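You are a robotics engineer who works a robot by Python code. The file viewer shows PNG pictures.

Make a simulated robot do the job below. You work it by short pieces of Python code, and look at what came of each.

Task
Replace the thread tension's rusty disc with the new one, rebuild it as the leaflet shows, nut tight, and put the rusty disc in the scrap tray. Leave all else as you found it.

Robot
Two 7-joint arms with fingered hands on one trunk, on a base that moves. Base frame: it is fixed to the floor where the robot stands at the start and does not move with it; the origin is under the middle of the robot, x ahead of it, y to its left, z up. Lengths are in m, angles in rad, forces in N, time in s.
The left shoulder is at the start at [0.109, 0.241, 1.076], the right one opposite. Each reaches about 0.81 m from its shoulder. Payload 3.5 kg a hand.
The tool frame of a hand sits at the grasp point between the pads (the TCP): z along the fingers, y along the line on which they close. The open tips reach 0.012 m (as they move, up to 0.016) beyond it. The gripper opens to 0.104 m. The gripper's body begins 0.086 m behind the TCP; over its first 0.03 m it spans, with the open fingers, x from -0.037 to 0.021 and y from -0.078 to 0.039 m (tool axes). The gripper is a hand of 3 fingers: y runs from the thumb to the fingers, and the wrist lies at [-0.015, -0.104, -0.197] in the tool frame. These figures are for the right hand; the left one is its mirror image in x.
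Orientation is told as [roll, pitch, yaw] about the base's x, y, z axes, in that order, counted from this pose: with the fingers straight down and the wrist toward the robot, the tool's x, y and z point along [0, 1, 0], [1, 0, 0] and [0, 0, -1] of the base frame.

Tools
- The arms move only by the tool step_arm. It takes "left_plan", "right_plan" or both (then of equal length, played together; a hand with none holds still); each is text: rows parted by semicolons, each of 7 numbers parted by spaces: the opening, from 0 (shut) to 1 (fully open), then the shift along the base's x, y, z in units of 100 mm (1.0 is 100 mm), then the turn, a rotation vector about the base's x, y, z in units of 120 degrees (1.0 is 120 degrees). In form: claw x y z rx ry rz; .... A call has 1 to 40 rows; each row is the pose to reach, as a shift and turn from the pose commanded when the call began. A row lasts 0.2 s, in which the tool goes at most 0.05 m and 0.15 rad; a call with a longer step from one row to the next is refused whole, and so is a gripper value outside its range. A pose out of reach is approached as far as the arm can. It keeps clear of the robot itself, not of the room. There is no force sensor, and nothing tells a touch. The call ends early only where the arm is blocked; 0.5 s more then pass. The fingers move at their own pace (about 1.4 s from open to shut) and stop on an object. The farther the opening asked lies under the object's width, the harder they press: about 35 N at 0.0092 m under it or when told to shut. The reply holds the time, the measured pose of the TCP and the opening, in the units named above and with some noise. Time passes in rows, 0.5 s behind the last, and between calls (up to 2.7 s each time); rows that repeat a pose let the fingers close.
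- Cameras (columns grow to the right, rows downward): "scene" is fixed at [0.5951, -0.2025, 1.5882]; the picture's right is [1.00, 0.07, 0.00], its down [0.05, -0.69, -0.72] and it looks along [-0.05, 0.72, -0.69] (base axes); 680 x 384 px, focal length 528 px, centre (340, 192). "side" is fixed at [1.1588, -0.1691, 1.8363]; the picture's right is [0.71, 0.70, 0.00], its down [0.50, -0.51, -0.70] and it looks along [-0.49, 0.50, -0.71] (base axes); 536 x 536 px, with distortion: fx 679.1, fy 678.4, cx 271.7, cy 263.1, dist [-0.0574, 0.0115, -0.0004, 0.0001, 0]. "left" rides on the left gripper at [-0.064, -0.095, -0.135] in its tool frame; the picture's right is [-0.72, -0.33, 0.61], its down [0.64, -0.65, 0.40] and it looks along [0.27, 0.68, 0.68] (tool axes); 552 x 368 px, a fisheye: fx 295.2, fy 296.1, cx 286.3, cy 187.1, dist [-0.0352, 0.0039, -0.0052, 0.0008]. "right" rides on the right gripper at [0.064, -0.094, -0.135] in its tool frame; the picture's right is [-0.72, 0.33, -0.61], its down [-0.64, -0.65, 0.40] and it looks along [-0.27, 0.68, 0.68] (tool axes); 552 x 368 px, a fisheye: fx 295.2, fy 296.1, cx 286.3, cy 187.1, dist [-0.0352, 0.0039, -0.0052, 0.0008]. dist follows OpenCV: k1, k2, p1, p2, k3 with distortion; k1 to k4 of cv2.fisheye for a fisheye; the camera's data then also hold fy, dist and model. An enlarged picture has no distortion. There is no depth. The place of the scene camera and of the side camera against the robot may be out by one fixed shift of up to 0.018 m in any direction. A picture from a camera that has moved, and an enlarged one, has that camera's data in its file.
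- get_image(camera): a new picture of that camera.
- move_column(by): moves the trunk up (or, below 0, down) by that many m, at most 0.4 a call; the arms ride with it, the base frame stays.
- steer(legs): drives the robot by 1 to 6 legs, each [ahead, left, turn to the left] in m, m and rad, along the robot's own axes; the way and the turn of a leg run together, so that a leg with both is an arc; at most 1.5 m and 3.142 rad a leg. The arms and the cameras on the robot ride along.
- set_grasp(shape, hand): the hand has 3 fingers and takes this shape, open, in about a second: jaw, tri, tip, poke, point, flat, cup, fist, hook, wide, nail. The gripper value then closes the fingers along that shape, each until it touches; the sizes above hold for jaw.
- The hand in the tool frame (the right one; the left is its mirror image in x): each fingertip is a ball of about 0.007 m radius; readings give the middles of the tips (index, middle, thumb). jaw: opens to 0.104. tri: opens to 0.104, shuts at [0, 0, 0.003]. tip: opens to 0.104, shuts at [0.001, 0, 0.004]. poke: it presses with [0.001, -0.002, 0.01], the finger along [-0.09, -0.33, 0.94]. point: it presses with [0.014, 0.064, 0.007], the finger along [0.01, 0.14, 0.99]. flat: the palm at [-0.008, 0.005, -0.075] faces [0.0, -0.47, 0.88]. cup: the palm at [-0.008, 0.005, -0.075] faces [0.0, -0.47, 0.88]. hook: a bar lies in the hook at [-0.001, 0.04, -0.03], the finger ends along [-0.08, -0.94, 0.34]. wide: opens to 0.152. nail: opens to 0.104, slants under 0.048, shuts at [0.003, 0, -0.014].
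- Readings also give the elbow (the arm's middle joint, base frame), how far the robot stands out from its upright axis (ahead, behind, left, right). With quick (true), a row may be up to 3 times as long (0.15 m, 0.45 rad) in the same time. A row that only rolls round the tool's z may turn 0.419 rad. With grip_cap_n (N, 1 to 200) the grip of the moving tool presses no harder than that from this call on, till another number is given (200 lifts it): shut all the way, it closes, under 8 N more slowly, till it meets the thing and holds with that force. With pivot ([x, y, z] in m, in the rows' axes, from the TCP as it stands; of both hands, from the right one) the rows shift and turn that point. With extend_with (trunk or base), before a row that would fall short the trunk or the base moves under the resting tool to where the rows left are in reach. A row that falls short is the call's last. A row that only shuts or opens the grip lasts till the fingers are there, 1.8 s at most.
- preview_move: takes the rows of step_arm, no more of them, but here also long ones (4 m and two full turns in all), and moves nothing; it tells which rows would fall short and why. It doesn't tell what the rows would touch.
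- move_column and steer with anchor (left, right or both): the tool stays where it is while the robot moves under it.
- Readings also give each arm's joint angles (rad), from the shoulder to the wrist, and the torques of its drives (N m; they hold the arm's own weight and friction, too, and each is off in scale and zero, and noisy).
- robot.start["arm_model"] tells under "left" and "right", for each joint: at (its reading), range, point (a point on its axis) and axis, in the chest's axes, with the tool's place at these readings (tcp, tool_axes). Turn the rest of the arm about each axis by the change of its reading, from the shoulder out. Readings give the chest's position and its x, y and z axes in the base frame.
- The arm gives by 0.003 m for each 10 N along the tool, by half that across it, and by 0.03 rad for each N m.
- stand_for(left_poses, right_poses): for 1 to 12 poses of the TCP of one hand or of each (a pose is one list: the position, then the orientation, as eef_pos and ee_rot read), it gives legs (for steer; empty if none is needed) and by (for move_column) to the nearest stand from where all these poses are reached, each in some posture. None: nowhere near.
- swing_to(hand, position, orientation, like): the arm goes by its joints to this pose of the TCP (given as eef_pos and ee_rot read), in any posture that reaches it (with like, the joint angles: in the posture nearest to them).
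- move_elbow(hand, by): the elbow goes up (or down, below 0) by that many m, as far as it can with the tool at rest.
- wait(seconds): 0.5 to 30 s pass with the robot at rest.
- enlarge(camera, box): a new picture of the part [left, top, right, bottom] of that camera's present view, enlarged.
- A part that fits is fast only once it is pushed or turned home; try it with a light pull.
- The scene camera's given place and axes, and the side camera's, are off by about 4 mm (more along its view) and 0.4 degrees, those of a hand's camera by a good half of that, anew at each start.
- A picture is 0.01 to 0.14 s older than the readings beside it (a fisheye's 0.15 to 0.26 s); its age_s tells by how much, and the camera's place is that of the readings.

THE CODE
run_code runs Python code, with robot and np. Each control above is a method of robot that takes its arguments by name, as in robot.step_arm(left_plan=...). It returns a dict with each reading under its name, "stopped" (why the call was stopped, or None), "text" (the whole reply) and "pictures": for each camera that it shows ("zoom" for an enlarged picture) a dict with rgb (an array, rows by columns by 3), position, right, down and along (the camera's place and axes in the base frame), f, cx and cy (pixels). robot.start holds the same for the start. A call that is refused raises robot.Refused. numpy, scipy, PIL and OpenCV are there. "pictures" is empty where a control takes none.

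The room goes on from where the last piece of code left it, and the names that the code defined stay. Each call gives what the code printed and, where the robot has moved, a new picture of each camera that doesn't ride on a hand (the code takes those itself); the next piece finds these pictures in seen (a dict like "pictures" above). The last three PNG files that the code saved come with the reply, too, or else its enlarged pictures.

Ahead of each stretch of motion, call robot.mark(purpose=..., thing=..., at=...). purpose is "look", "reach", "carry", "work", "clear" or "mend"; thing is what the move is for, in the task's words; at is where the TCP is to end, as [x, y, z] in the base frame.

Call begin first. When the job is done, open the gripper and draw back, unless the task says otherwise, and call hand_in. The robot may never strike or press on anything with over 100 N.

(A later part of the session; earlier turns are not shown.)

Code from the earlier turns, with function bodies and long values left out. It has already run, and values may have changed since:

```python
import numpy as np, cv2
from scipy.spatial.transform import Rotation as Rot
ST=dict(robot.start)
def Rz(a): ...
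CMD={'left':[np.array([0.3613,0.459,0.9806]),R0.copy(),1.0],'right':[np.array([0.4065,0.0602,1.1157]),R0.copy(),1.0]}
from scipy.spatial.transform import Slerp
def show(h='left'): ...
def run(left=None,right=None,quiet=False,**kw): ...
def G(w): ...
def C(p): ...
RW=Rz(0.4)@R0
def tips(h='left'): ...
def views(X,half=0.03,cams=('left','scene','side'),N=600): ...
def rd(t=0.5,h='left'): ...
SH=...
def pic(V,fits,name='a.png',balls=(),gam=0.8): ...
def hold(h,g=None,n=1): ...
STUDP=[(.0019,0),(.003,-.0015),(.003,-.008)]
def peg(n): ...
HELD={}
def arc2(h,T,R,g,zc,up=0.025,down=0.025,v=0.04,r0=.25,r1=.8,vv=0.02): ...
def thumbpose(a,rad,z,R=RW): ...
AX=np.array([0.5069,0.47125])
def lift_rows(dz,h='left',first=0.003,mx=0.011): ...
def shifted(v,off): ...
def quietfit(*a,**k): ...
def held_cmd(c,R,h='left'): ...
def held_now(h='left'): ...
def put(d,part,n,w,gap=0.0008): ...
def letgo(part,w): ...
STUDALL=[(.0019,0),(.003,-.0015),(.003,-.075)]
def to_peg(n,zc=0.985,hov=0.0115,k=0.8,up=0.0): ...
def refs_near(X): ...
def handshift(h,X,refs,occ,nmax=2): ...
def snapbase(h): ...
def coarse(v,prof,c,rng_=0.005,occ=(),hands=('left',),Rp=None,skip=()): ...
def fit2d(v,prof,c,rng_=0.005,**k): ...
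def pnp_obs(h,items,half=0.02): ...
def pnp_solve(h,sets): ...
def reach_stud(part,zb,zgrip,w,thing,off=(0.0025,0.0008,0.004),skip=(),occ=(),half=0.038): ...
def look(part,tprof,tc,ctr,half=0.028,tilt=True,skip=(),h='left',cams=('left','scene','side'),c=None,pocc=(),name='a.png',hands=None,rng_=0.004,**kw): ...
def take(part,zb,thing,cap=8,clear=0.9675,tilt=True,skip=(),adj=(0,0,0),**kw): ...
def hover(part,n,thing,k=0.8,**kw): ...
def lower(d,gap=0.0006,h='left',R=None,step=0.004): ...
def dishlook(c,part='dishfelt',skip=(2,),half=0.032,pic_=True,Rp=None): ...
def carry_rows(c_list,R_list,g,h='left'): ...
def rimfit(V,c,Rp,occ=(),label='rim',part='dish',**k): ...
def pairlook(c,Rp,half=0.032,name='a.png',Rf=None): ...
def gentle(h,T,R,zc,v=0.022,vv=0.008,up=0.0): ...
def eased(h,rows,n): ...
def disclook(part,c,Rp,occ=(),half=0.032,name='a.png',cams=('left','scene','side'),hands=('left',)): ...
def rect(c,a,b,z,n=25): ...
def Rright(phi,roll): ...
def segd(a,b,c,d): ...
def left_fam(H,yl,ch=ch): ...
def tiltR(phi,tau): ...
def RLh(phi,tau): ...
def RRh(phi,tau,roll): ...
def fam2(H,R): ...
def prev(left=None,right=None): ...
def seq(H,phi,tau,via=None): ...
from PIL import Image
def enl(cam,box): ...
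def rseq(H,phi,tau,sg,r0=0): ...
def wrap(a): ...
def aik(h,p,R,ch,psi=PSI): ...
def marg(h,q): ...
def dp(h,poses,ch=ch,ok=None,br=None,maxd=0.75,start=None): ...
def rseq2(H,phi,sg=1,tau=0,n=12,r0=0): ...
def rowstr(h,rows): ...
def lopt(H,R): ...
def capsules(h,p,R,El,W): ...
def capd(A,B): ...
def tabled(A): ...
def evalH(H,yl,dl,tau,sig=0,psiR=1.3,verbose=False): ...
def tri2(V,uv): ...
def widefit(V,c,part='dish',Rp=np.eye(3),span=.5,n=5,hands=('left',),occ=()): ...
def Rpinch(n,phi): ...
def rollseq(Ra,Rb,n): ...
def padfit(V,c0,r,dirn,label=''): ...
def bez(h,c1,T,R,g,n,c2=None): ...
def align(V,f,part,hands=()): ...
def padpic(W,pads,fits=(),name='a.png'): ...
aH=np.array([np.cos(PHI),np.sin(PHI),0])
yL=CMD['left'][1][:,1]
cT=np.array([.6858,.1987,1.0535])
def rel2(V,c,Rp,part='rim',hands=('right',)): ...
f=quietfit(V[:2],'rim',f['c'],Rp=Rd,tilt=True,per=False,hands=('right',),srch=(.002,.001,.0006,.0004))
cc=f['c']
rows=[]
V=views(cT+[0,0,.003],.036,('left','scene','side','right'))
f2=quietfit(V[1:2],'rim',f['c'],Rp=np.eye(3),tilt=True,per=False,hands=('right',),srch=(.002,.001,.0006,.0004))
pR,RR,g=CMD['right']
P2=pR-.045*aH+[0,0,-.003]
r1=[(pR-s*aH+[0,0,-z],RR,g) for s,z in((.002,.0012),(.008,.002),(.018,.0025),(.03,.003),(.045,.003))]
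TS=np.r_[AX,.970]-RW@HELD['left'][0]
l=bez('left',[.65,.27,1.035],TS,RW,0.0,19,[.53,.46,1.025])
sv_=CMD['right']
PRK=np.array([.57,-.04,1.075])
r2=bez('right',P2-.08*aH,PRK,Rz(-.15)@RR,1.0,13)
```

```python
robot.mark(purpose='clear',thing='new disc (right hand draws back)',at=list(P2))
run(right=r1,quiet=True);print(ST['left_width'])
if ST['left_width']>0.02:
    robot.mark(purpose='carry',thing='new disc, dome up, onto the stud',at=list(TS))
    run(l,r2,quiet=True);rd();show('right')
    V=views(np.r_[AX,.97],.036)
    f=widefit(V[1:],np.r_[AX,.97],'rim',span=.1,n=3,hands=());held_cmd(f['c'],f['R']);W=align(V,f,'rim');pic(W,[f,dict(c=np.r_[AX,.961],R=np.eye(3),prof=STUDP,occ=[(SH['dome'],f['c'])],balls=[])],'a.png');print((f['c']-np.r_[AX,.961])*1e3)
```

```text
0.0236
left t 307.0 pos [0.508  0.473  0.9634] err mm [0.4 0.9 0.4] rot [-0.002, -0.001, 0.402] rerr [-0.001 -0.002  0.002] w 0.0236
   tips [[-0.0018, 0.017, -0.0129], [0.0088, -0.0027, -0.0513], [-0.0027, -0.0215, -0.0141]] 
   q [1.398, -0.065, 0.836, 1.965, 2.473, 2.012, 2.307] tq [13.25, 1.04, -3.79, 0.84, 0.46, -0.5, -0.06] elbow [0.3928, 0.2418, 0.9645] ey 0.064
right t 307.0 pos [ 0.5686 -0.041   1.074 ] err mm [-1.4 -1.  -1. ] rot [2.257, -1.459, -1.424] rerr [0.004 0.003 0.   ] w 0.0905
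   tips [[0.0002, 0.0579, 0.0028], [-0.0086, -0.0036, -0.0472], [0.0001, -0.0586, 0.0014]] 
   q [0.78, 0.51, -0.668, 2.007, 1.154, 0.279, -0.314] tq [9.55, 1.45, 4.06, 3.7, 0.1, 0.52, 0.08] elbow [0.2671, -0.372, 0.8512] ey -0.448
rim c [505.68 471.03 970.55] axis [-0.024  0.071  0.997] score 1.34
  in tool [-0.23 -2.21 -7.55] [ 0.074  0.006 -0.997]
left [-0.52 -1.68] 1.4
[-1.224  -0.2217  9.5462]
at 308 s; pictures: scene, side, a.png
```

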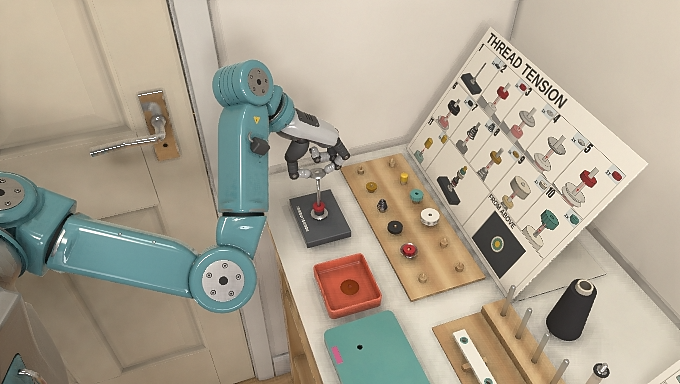

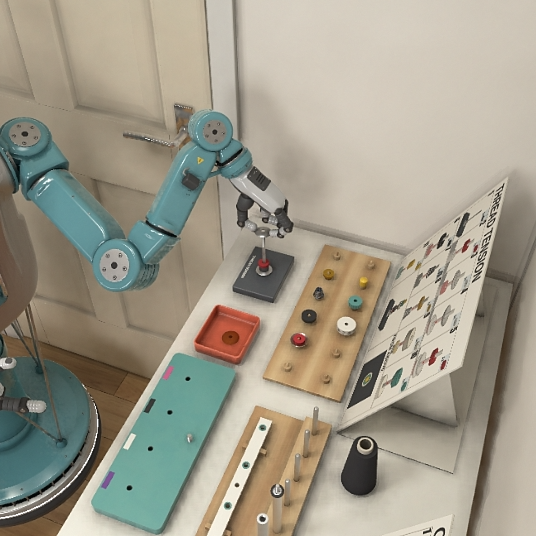

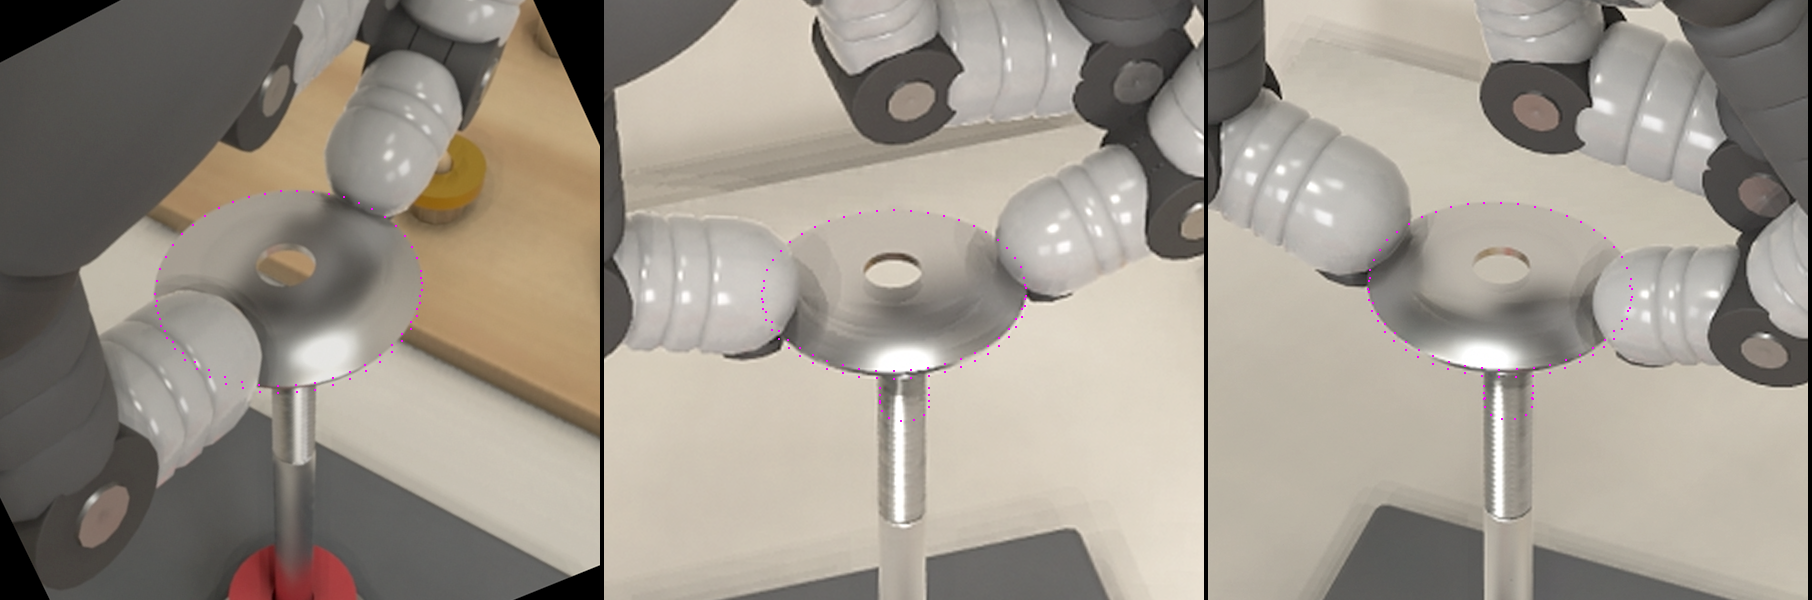

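```python
hc=tri2(V[1:],[(288,270),(293,265)]);cp=tri2(V[1:],[(307,101),(328,111)]);print((hc-np.r_[AX,.961])*1e3,RW.T@(cp-hc)*1e3)
print(STUDP*1e3,STUDALL*1e3);print(RW.T@(tips()[1]-hc)*1e3)
V3=views(np.r_[AX,1.0],.05,('scene','side'));pic(V3,[],'a.png',balls=tips())
```

```text
[-1.4499  0.3181 13.3896] [  3.1136   3.1978 -23.3259]
Traceback (most recent call last):
  File "code120", line 2, in <module>
    print(STUDP*1e3,STUDALL*1e3);print(RW.T@(tips()[1]-hc)*1e3)
          ~~~~~^~~~
TypeError: can't multiply sequence by non-int of type 'float'
at 308 s; pictures: none, as the robot has not moved
```

```python
p,R,g=CMD['left'];e=np.r_[AX-(hc[:2]+f['c'][:2])/2,0];print(e)
l=[(p+e+[0,0,-dz],R,g) for dz in(.002,.006,.0095,.0125,.0155,.019,.023)]
robot.mark(purpose='carry',thing='new disc, dome up, onto the stud',at=list(l[-1][0]))
run(l,quiet=True);show()
c,Rr=held_now();V=views(c+[0,0,.006],.036);f=quietfit(V[1:],'rim',c,Rp=f['R'],tilt=True,per=False,hands=(),occ=[(STUDALL,np.r_[AX,.961])],srch=(.002,.001,.0006,.0004));print((f['c']-c)*1e3,(f['c'][:2]-AX)*1e3,f['R'][:,2]);pic(V,[f],'a.png')
```

```text
[ 0.0013 -0.      0.    ]
left t 309.6 pos [0.5093 0.4728 0.9392] err mm [ 0.3  0.7 -0.8] rot [-0.004, -0.001, 0.399] rerr [-0.003 -0.002 -0.001] w 0.0236
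   tips [[-0.0018, 0.017, -0.0129], [0.0088, -0.0027, -0.0513], [-0.0027, -0.0215, -0.0141]] 
   q [1.288, -0.042, 0.812, 1.984, 2.585, 2.011, 2.379] tq [12.65, 2.62, -4.0, 1.16, 0.57, -0.43, -0.03] elbow [0.38, 0.2487, 0.938] ey 0.075
[-0.7828 -0.0716 -0.6838] [-0.6698 -0.3416] [-0.0337  0.0681  0.9971]
at 310 s; pictures: scene, side, a.png
```

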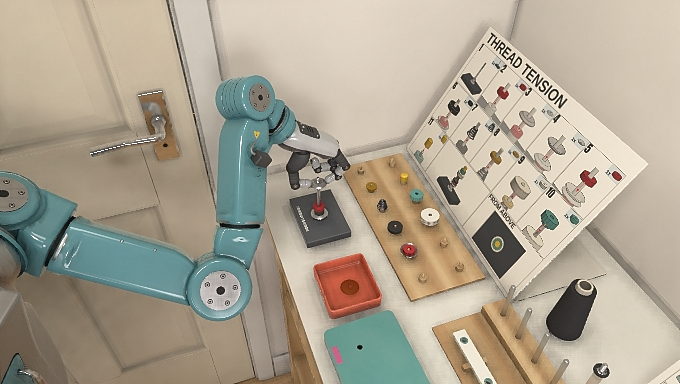

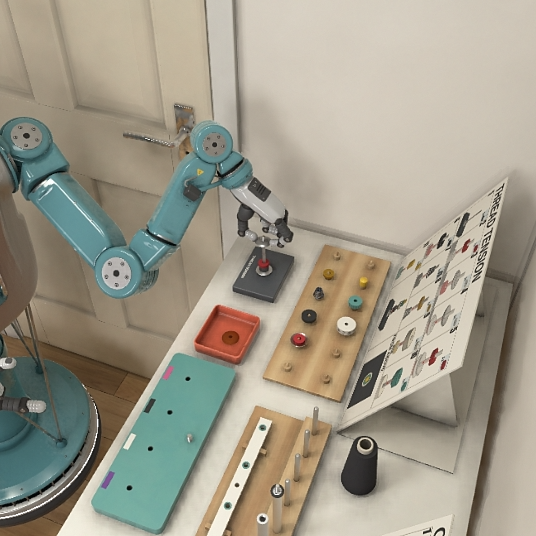

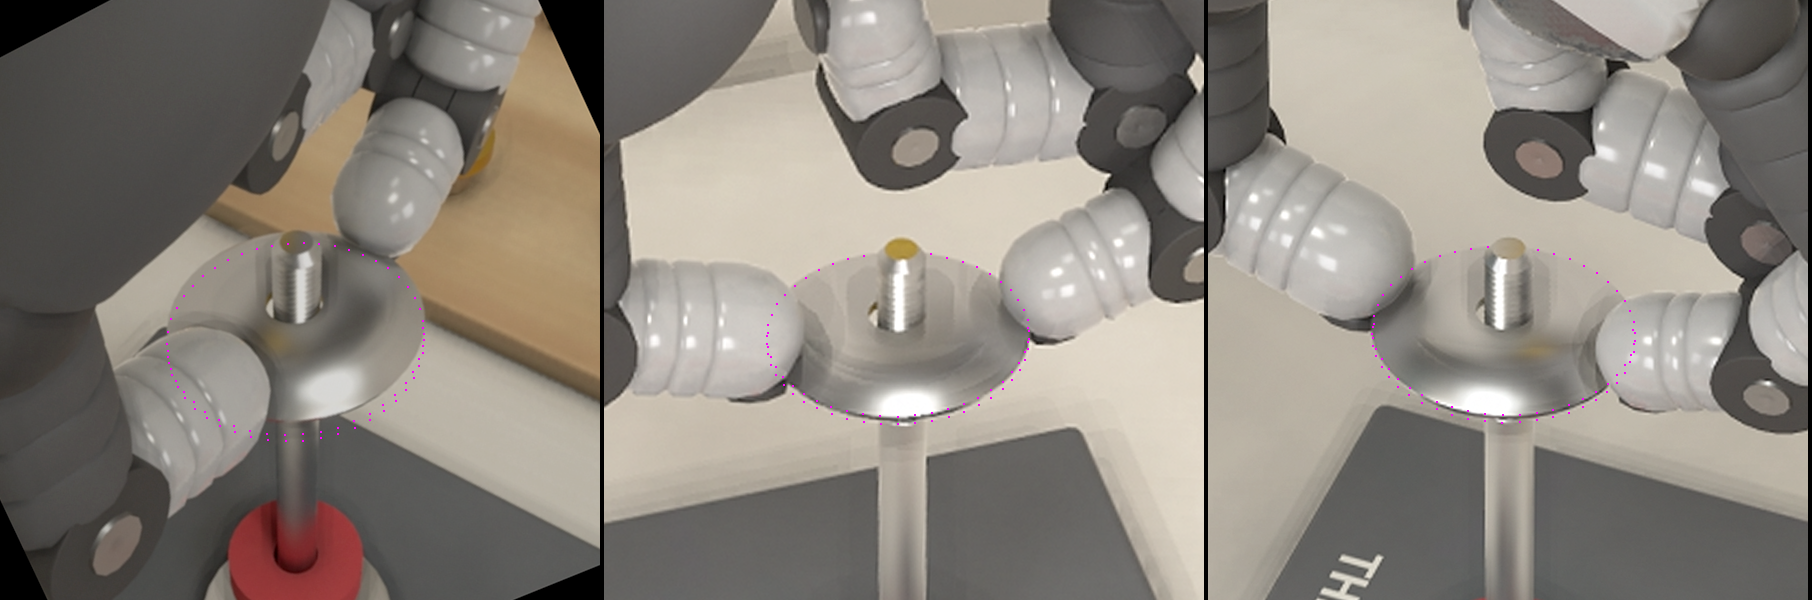

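```python
p,R,g=CMD['left'];xL=R[:,0];Rt=Rot.from_rotvec(0.055*np.cross([0,0,1.],xL)).as_matrix()@R;print((Rt@[0,0,-1])@xL)
off=HELD['left'][0]+[0,0,-.003];hole=p+R@off+[.0006,0,0];sl=Slerp([0,1],Rot.from_matrix(np.array([R,Rt])))
l=[]
for s,dz in((.5,.002),(1,.006),(1,.012),(1,.019),(1,.026),(1,.033),(1,.039),(1,.043)):
    Rs=sl(s).as_matrix();l.append((hole-[0,0,dz]-Rs@off,Rs,g))
robot.mark(purpose='carry',thing='new disc, dome up, onto the stud',at=list(l[-1][0]))
run(l,quiet=True);show()
V=views(np.r_[AX,.905],.04);pic(V,[],'b.png')
robot.mark(purpose='clear',thing='new disc',at=list(l[-1][0]))
run(hold('left',G(.042)),quiet=True);show()
V=views(np.r_[AX,.893],.036);f=quietfit(V[1:],'rim',np.r_[AX,.889],tilt=True,per=False,hands=(),occ=[(STUDALL,np.r_[AX,.961])],srch=(.002,.001,.0006,.0004));print(f['c'],(f['c'][:2]-AX)*1e3,f['R'][:,2]);pic(V,[f],'a.png')
```

```text
0.05497227502706777
left t 312.4 pos [0.5093 0.4715 0.8976] err mm [-0.5 -0.   0.6] rot [-0.052, 0.0, 0.401] rerr [0.003 0.001 0.001] w 0.0237
   tips [[-0.0018, 0.017, -0.0129], [0.0088, -0.0027, -0.0513], [-0.0027, -0.0215, -0.0141]] 
   q [1.154, -0.028, 0.843, 1.991, 2.749, 1.976, 2.468] tq [12.56, 2.07, -3.37, 1.9, 0.43, -0.51, -0.1] elbow [0.3596, 0.2507, 0.9046] ey 0.085
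left t 314.3 pos [0.5092 0.4713 0.898 ] err mm [-0.6 -0.2  1. ] rot [-0.052, 0.0, 0.401] rerr [0.003 0.001 0.001] w 0.0422
   tips [[-0.0013, 0.0276, -0.0138], [0.0091, -0.0032, -0.0475], [-0.0006, -0.029, -0.0145]] 
   q [1.155, -0.028, 0.843, 1.991, 2.749, 1.976, 2.468] tq [11.99, 2.54, -3.53, 1.67, 0.47, -0.47, -0.05] elbow [0.3596, 0.2507, 0.9046] ey 0.085
[0.5066 0.4715 0.8888] [-0.3416  0.26  ] [ 0.0044 -0.0164  0.9999]
at 315 s; pictures: scene, side, b.png, a.png
```

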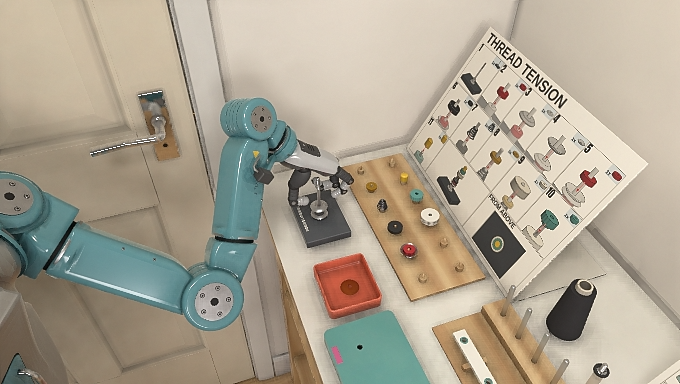

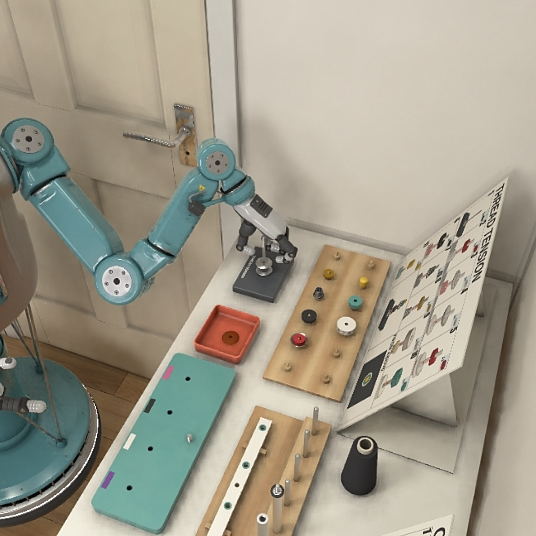

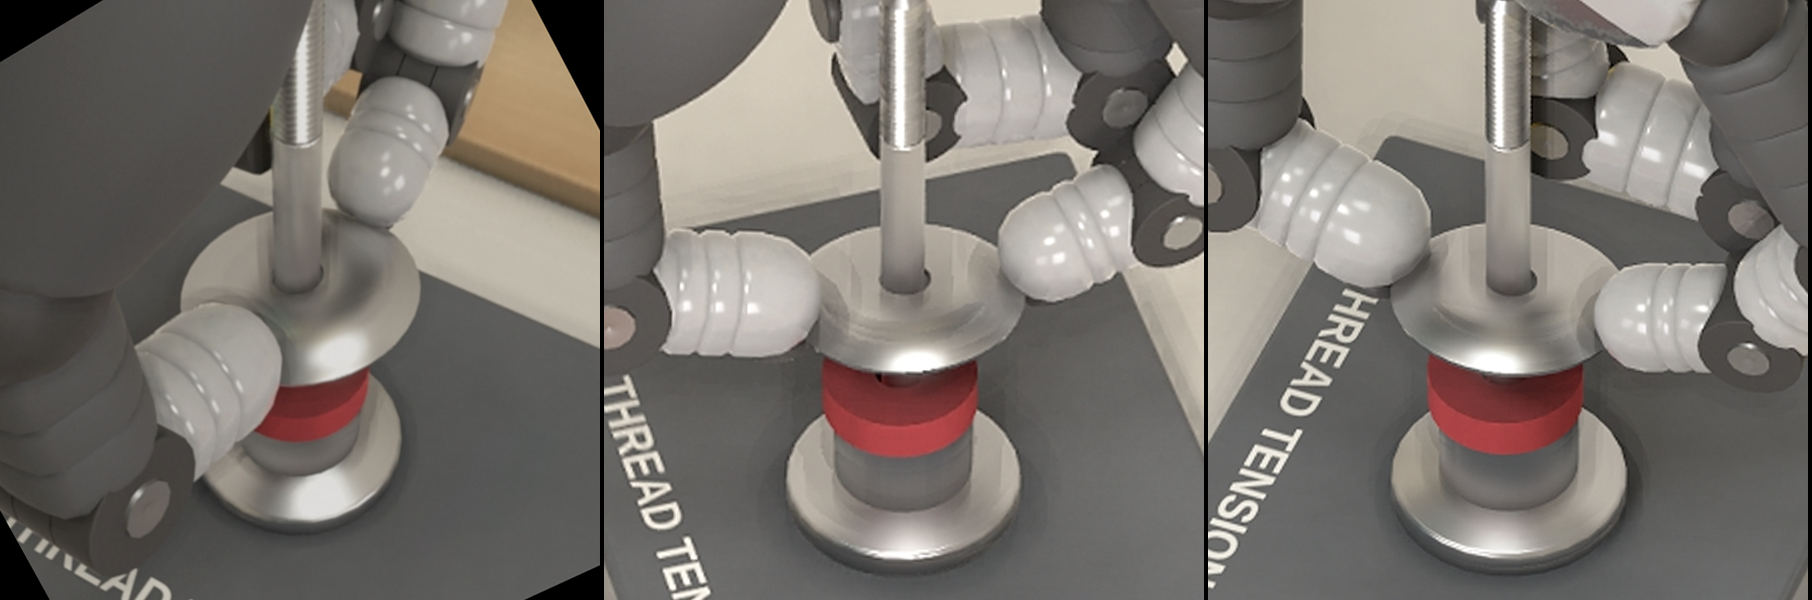

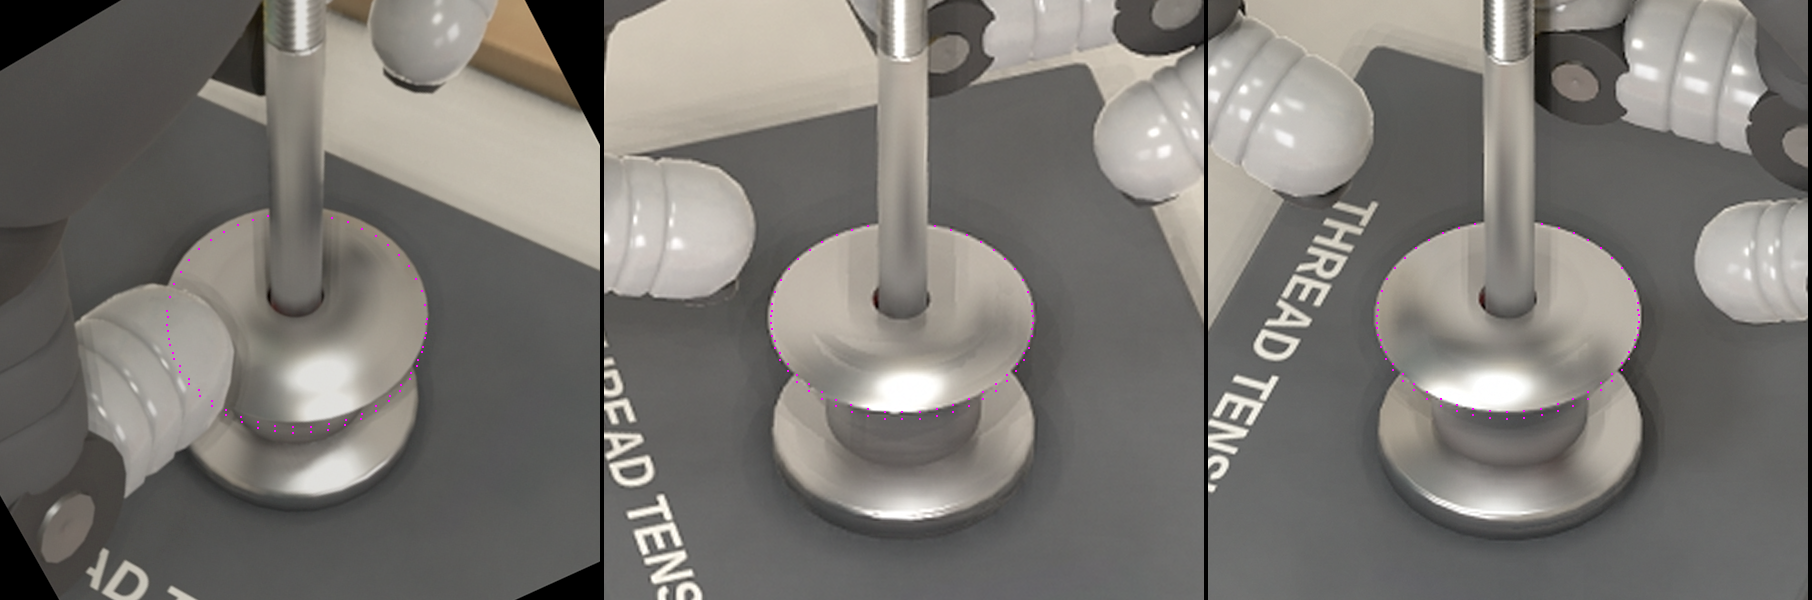

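```python
N4=peg('N4');V4,fd,ff=pairlook(N4,np.eye(3),name='b.png');print((fd['c']-N4)*1e3,(ff['c']-N4)*1e3)
T4=np.r_[(N4-RW@[.0003,-.0004,0])[:2],.8606]
l=arc2('left',T4,RW,G(.042),0.985,up=0.066,down=0.03,v=0.04,vv=0.014);print(len(l),prev(left=l))
for p,R,g in l[:9]: print(np.round(p,4))
```

```text
felt c [672.39 394.31 868.44] axis [-0.015  0.039  0.999] score 2.00
disc c [672.42 394.63 867.13] axis [-0.013  0.029  1.   ] score 1.89
[0.8757 0.171  0.5263] [ 0.848  -0.1431  1.8429]
12 every row is in reach
[0.5098 0.4715 0.9068]
[0.5098 0.4715 0.9241]
[0.5117 0.4706 0.9551]
[0.5323 0.4608 0.9805]
[0.5654 0.4451 0.9846]
[0.5988 0.4292 0.985 ]
[0.6315 0.4136 0.9787]
[0.6564 0.4018 0.9555]
[0.6658 0.3973 0.9202]
at 319 s; pictures: scene, side, b.png
```

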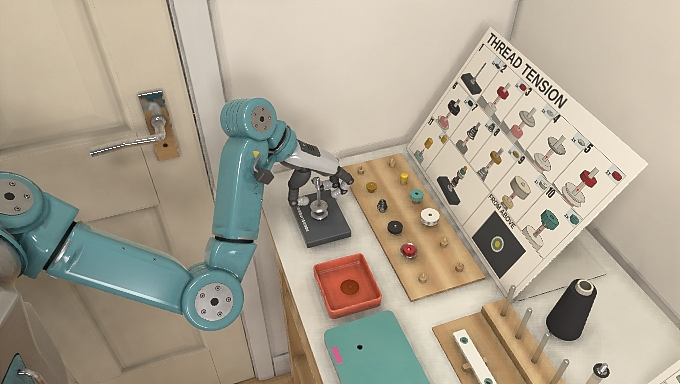

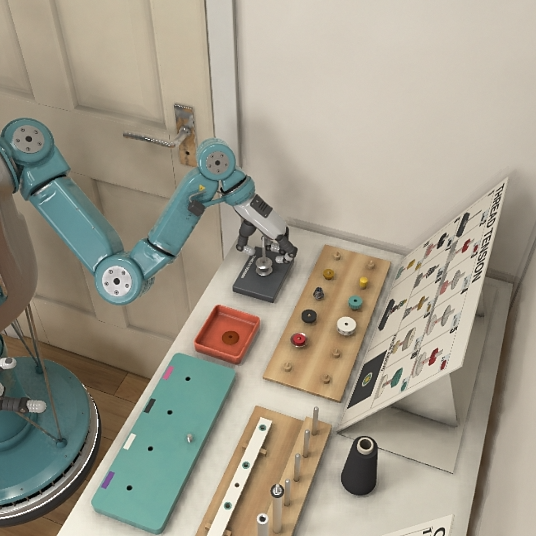

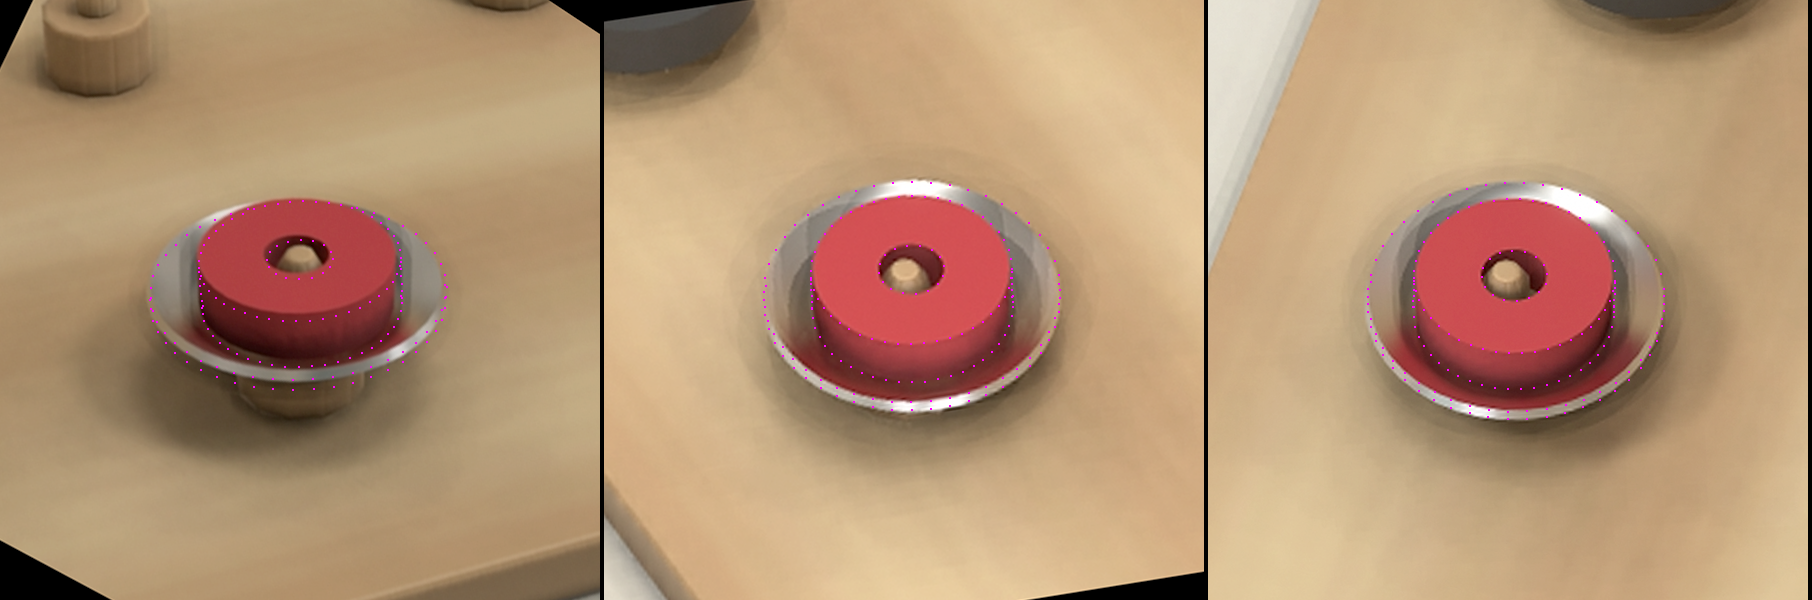

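```python
T4=np.r_[(fd['c']-RW@[.0003,-.0004,0])[:2],.8608]
l=arc2('left',T4,RW,G(.042),0.985,up=0.066,down=0.04,v=0.04,vv=0.011)
robot.mark(purpose='reach',thing='upper disc with its felt',at=list(T4))
run(l,quiet=True);rd()
V=views(fd['c']+[0,0,.005],.04);yL=RW[:,1];t=tips()
th=padfit(V[1:],t[2]+[0,.0024,0],.0078,yL,'thumb');ix=padfit(V[1:],t[0]+[-.0004,.0021,.0013],.0066,-yL,'index');print(RW.T@(th-fd['c'])*1e3,RW.T@(ix-fd['c'])*1e3)
padpic(V,[(th,.0078),(ix,.0066)],[fd])
```

```text
left t 322.8 pos [0.6731 0.3932 0.861 ] err mm [ 0.2 -1.3  0.2] rot [-0.002, 0.0, 0.404] rerr [-0.002 -0.001  0.004] w 0.0423
   tips [[-0.0013, 0.0276, -0.0138], [0.0087, -0.0033, -0.0477], [-0.0006, -0.029, -0.0145]] 
   q [1.178, -0.033, 0.487, 1.405, 2.756, 1.564, 2.985] tq [15.69, 1.16, -2.16, 3.28, 0.24, -0.65, -0.06] elbow [0.3646, 0.2431, 0.9149] ey 0.076
thumb [647.25 384.6  875.87]
index [699.32 406.84 875.19]
[  0.5599 -27.0847  -8.7437] [ 0.7678 29.537  -8.0599]
at 323 s; pictures: scene, side, a.png
```

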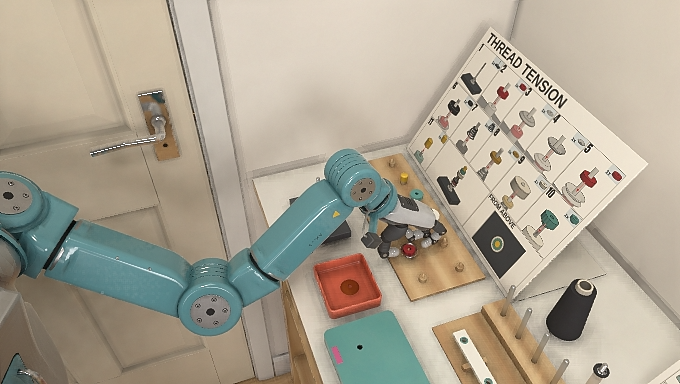

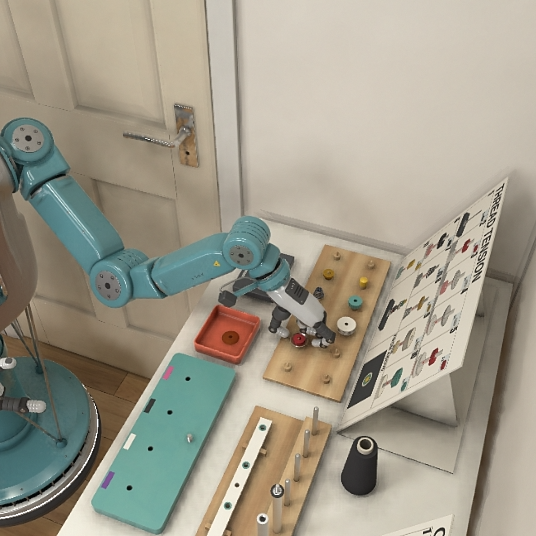

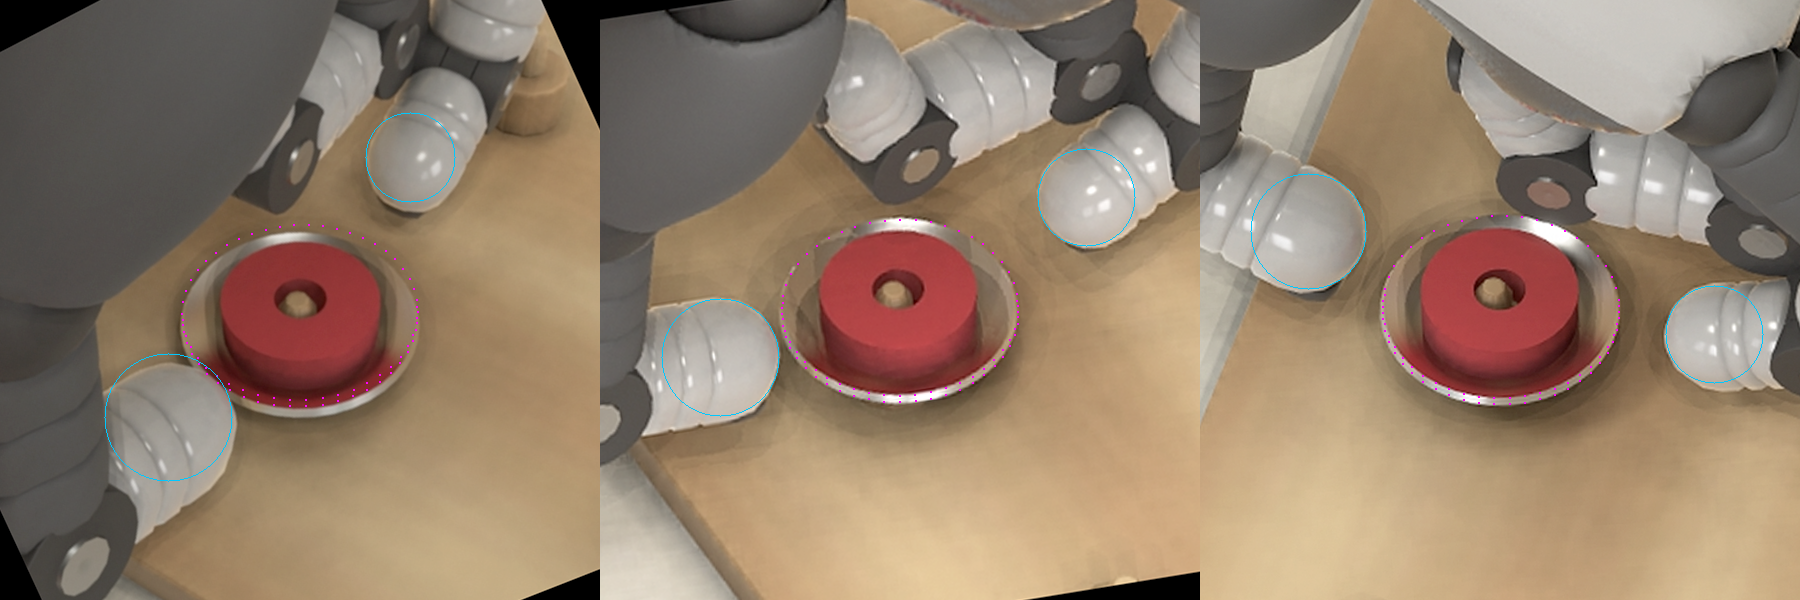

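```python
p,R,g=CMD['left'];p=p+[0,0,-.0011]
robot.mark(purpose='reach',thing='upper disc with its felt',at=list(p))
run([(p,R,g),(p,R,0.0)],quiet=True,grip_cap_n=3);show()
l=lift_rows(0.016,first=.003,mx=.007)
robot.mark(purpose='carry',thing='upper disc with its felt off the peg',at=list(l[-1][0]))
run(l,quiet=True);show()
V,fd2,ff2=pairlook(fd['c']+[0,0,.015],np.eye(3));held_cmd(fd2['c'],fd2['R']);print((ff2['c']-fd2['c'])*1e3)
```

```text
left t 325.1 pos [0.673  0.3932 0.8605] err mm [ 0.1 -1.3  0.8] rot [-0.002, 0.0, 0.404] rerr [-0.002 -0.001  0.004] w 0.0248
   tips [[-0.0024, 0.0179, -0.0143], [0.0085, -0.0029, -0.0491], [-0.0021, -0.0216, -0.0149]] 
   q [1.176, -0.033, 0.489, 1.403, 2.756, 1.562, 2.985] tq [14.47, 1.74, -1.79, 3.08, 0.24, -0.59, -0.12] elbow [0.3646, 0.2431, 0.9149] ey 0.076
left t 326.3 pos [0.6733 0.3951 0.8762] err mm [0.4 0.6 0.5] rot [-0.002, 0.0, 0.404] rerr [-0.002 -0.001  0.004] w 0.0221
   tips [[-0.0022, 0.0166, -0.0126], [0.0086, -0.0028, -0.0521], [-0.0022, -0.0218, -0.0146]] 
   q [1.208, -0.031, 0.489, 1.408, 2.742, 1.592, 2.974] tq [15.75, 1.89, -2.44, 3.28, 0.23, -0.6, -0.12] elbow [0.3709, 0.2453, 0.9248] ey 0.076
felt c [671.81 395.   882.6 ] axis [-0.01  -0.007  1.   ] score 1.84
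disc c [671.93 395.05 881.8 ] axis [-0.013 -0.015  1.   ] score 1.94
  in tool [ 0.88 -0.68 -6.1 ] [-0.009 -0.017 -1.   ]
[-0.1153 -0.0561  0.8008]
at 327 s; pictures: scene, side, a.png
```

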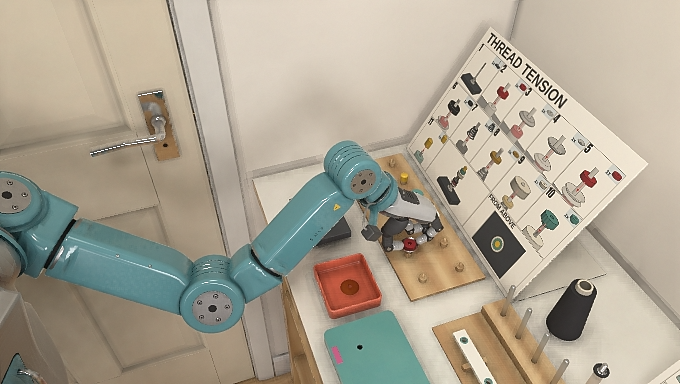

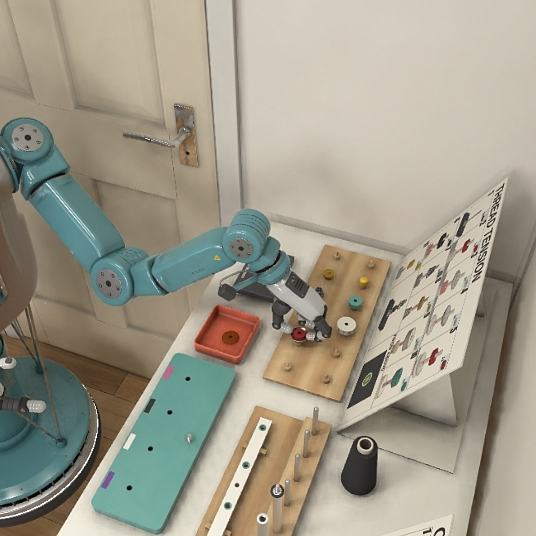

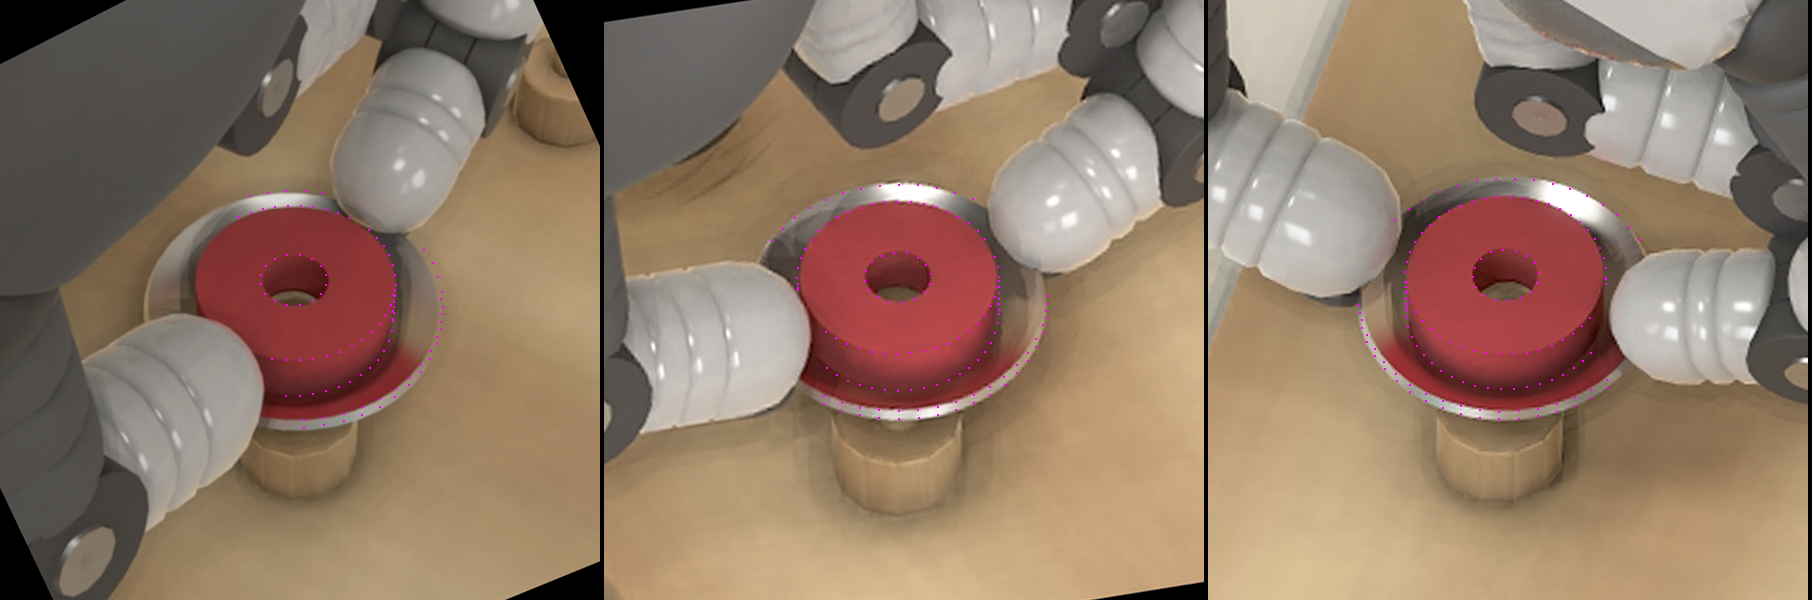

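```python
HELD['left']=(HELD['left'][0]+[-.0007,-.0011,0],HELD['left'][1])
TS=np.r_[AX,.967]-RW@HELD['left'][0]
l=bez('left',[.665,.398,.98],TS,RW,0.0,15,[TS[0]+.012,TS[1]-.005,1.025])
for p,R,g in l[-6:]: print(np.round((p-TS)*1e3,1))
robot.mark(purpose='carry',thing='upper disc, hollow up, with its felt onto the stud',at=list(TS))
run(l,quiet=True);rd()
V,fd2,ff2=pairlook(np.r_[AX,.967],np.eye(3));held_cmd(fd2['c'],fd2['R']);print((ff2['c']-np.r_[AX,.961])*1e3,(fd2['c']-np.r_[AX,.961])*1e3)
```

```text
[ 42.  -19.5  29.6]
[ 23.7 -10.9  26.8]
[11.1 -5.  19.8]
[ 4.3 -1.9 11.8]
[ 1.4 -0.6  5.2]
[0. 0. 0.]
left t 331.1 pos [0.5077 0.4726 0.9619] err mm [-0.9  0.8  1. ] rot [-0.002, 0.0, 0.404] rerr [-0.002 -0.001  0.004] w 0.022
   tips [[-0.0022, 0.0166, -0.0126], [0.0086, -0.0028, -0.0521], [-0.0022, -0.0218, -0.0146]] 
   q [1.388, -0.065, 0.833, 1.967, 2.48, 2.011, 2.314] tq [13.59, 0.8, -3.9, 0.71, 0.47, -0.49, -0.07] elbow [0.3947, 0.2419, 0.9645] ey 0.063
felt c [506.92 470.59 967.01] axis [-0.001 -0.025  1.   ] score 1.80
disc c [506.41 470.86 966.14] axis [ 0.002 -0.03   1.   ] score 1.86
  in tool [ 0.01 -2.39 -5.24] [-0.028 -0.009 -1.   ]
[ 0.0249 -0.6572  6.0071] [-0.4937 -0.3929  5.1366]
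at 332 s; pictures: scene, side, a.png
```

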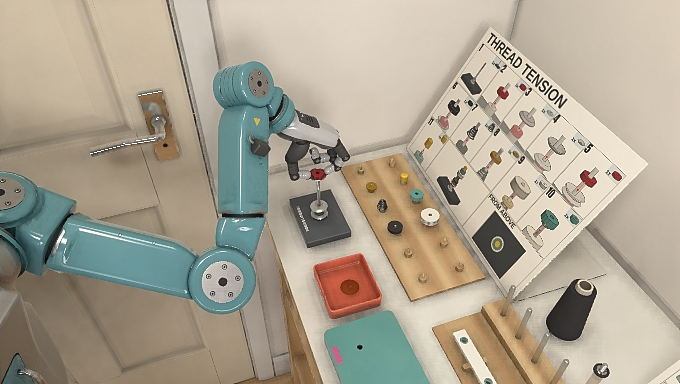

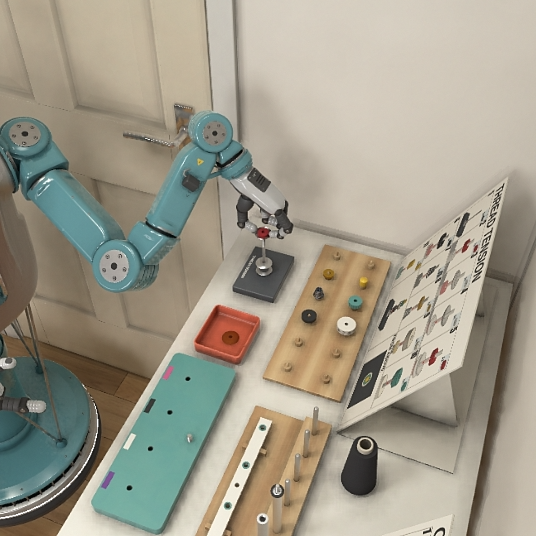

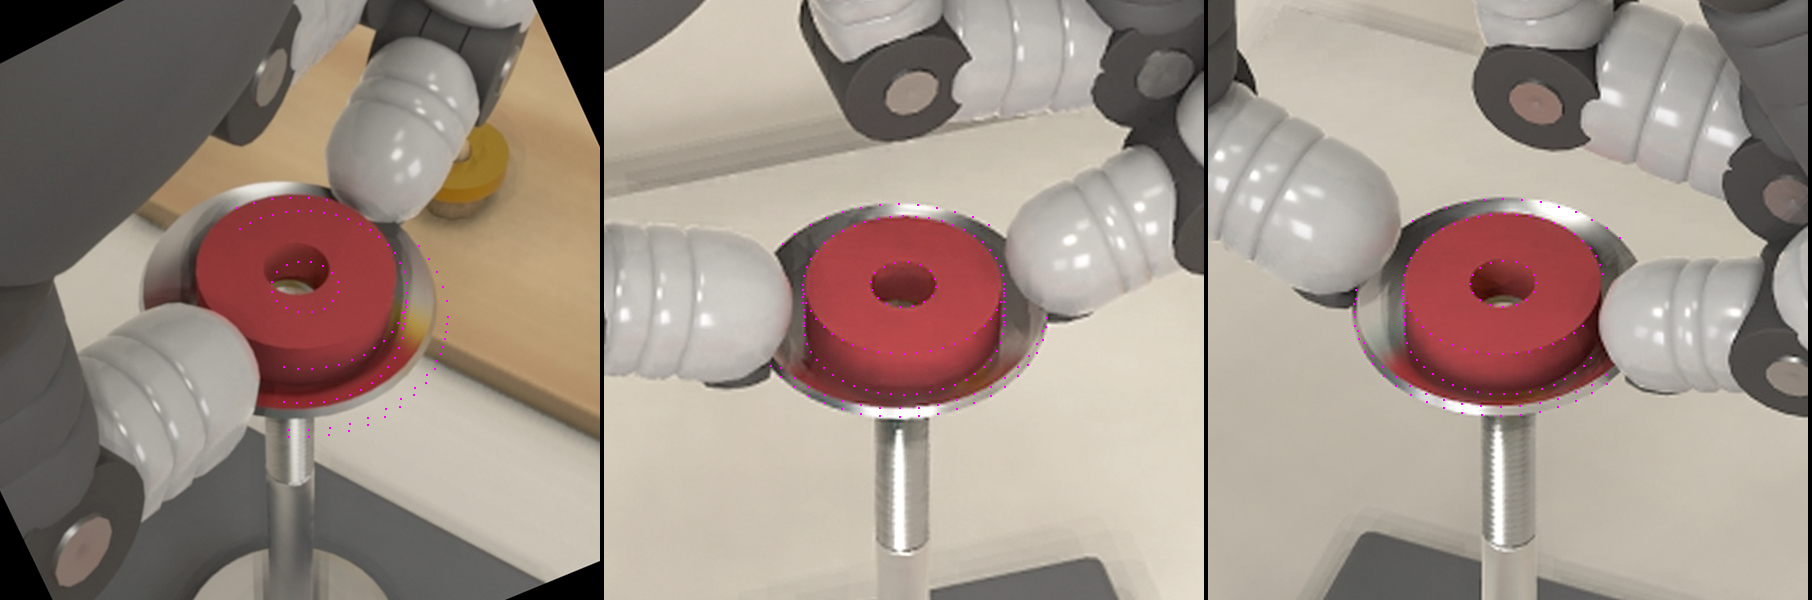

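```python
p,R,g=CMD['left'];e=np.array([.0004,.0005,0])
l=[(p+e+[0,0,-dz],R,g) for dz in(.0015,.004,.0065,.009,.0115,.0145,.018)]
robot.mark(purpose='carry',thing='upper disc, hollow up, with its felt onto the stud',at=list(l[-1][0]))
run(l,quiet=True);show()
c,Rr=held_now();V,fd2,ff2=pairlook(c,np.eye(3));print((ff2['c']-c)*1e3,(fd2['c']-c)*1e3,(fd2['c'][:2]-AX)*1e3)
```

```text
left t 333.7 pos [0.5088 0.4725 0.9436] err mm [-0.2  0.2  0.7] rot [-0.002, 0.0, 0.404] rerr [-0.002 -0.001  0.004] w 0.0221
   tips [[-0.0022, 0.0166, -0.0126], [0.0086, -0.0028, -0.0521], [-0.0022, -0.0218, -0.0146]] 
   q [1.304, -0.042, 0.813, 1.974, 2.569, 2.009, 2.372] tq [12.75, 1.38, -3.35, 1.46, 0.42, -0.55, -0.12] elbow [0.3817, 0.2467, 0.9423] ey 0.073
felt c [507.17 471.56 949.52] axis [-0.008 -0.02   1.   ] score 1.77
disc c [507.45 471.58 948.84] axis [-0.01  -0.027  1.   ] score 1.85
[0.3668 0.2022 1.3873] [0.6403 0.2262 0.6987] [0.5466 0.3332]
at 334 s; pictures: scene, side, a.png
```

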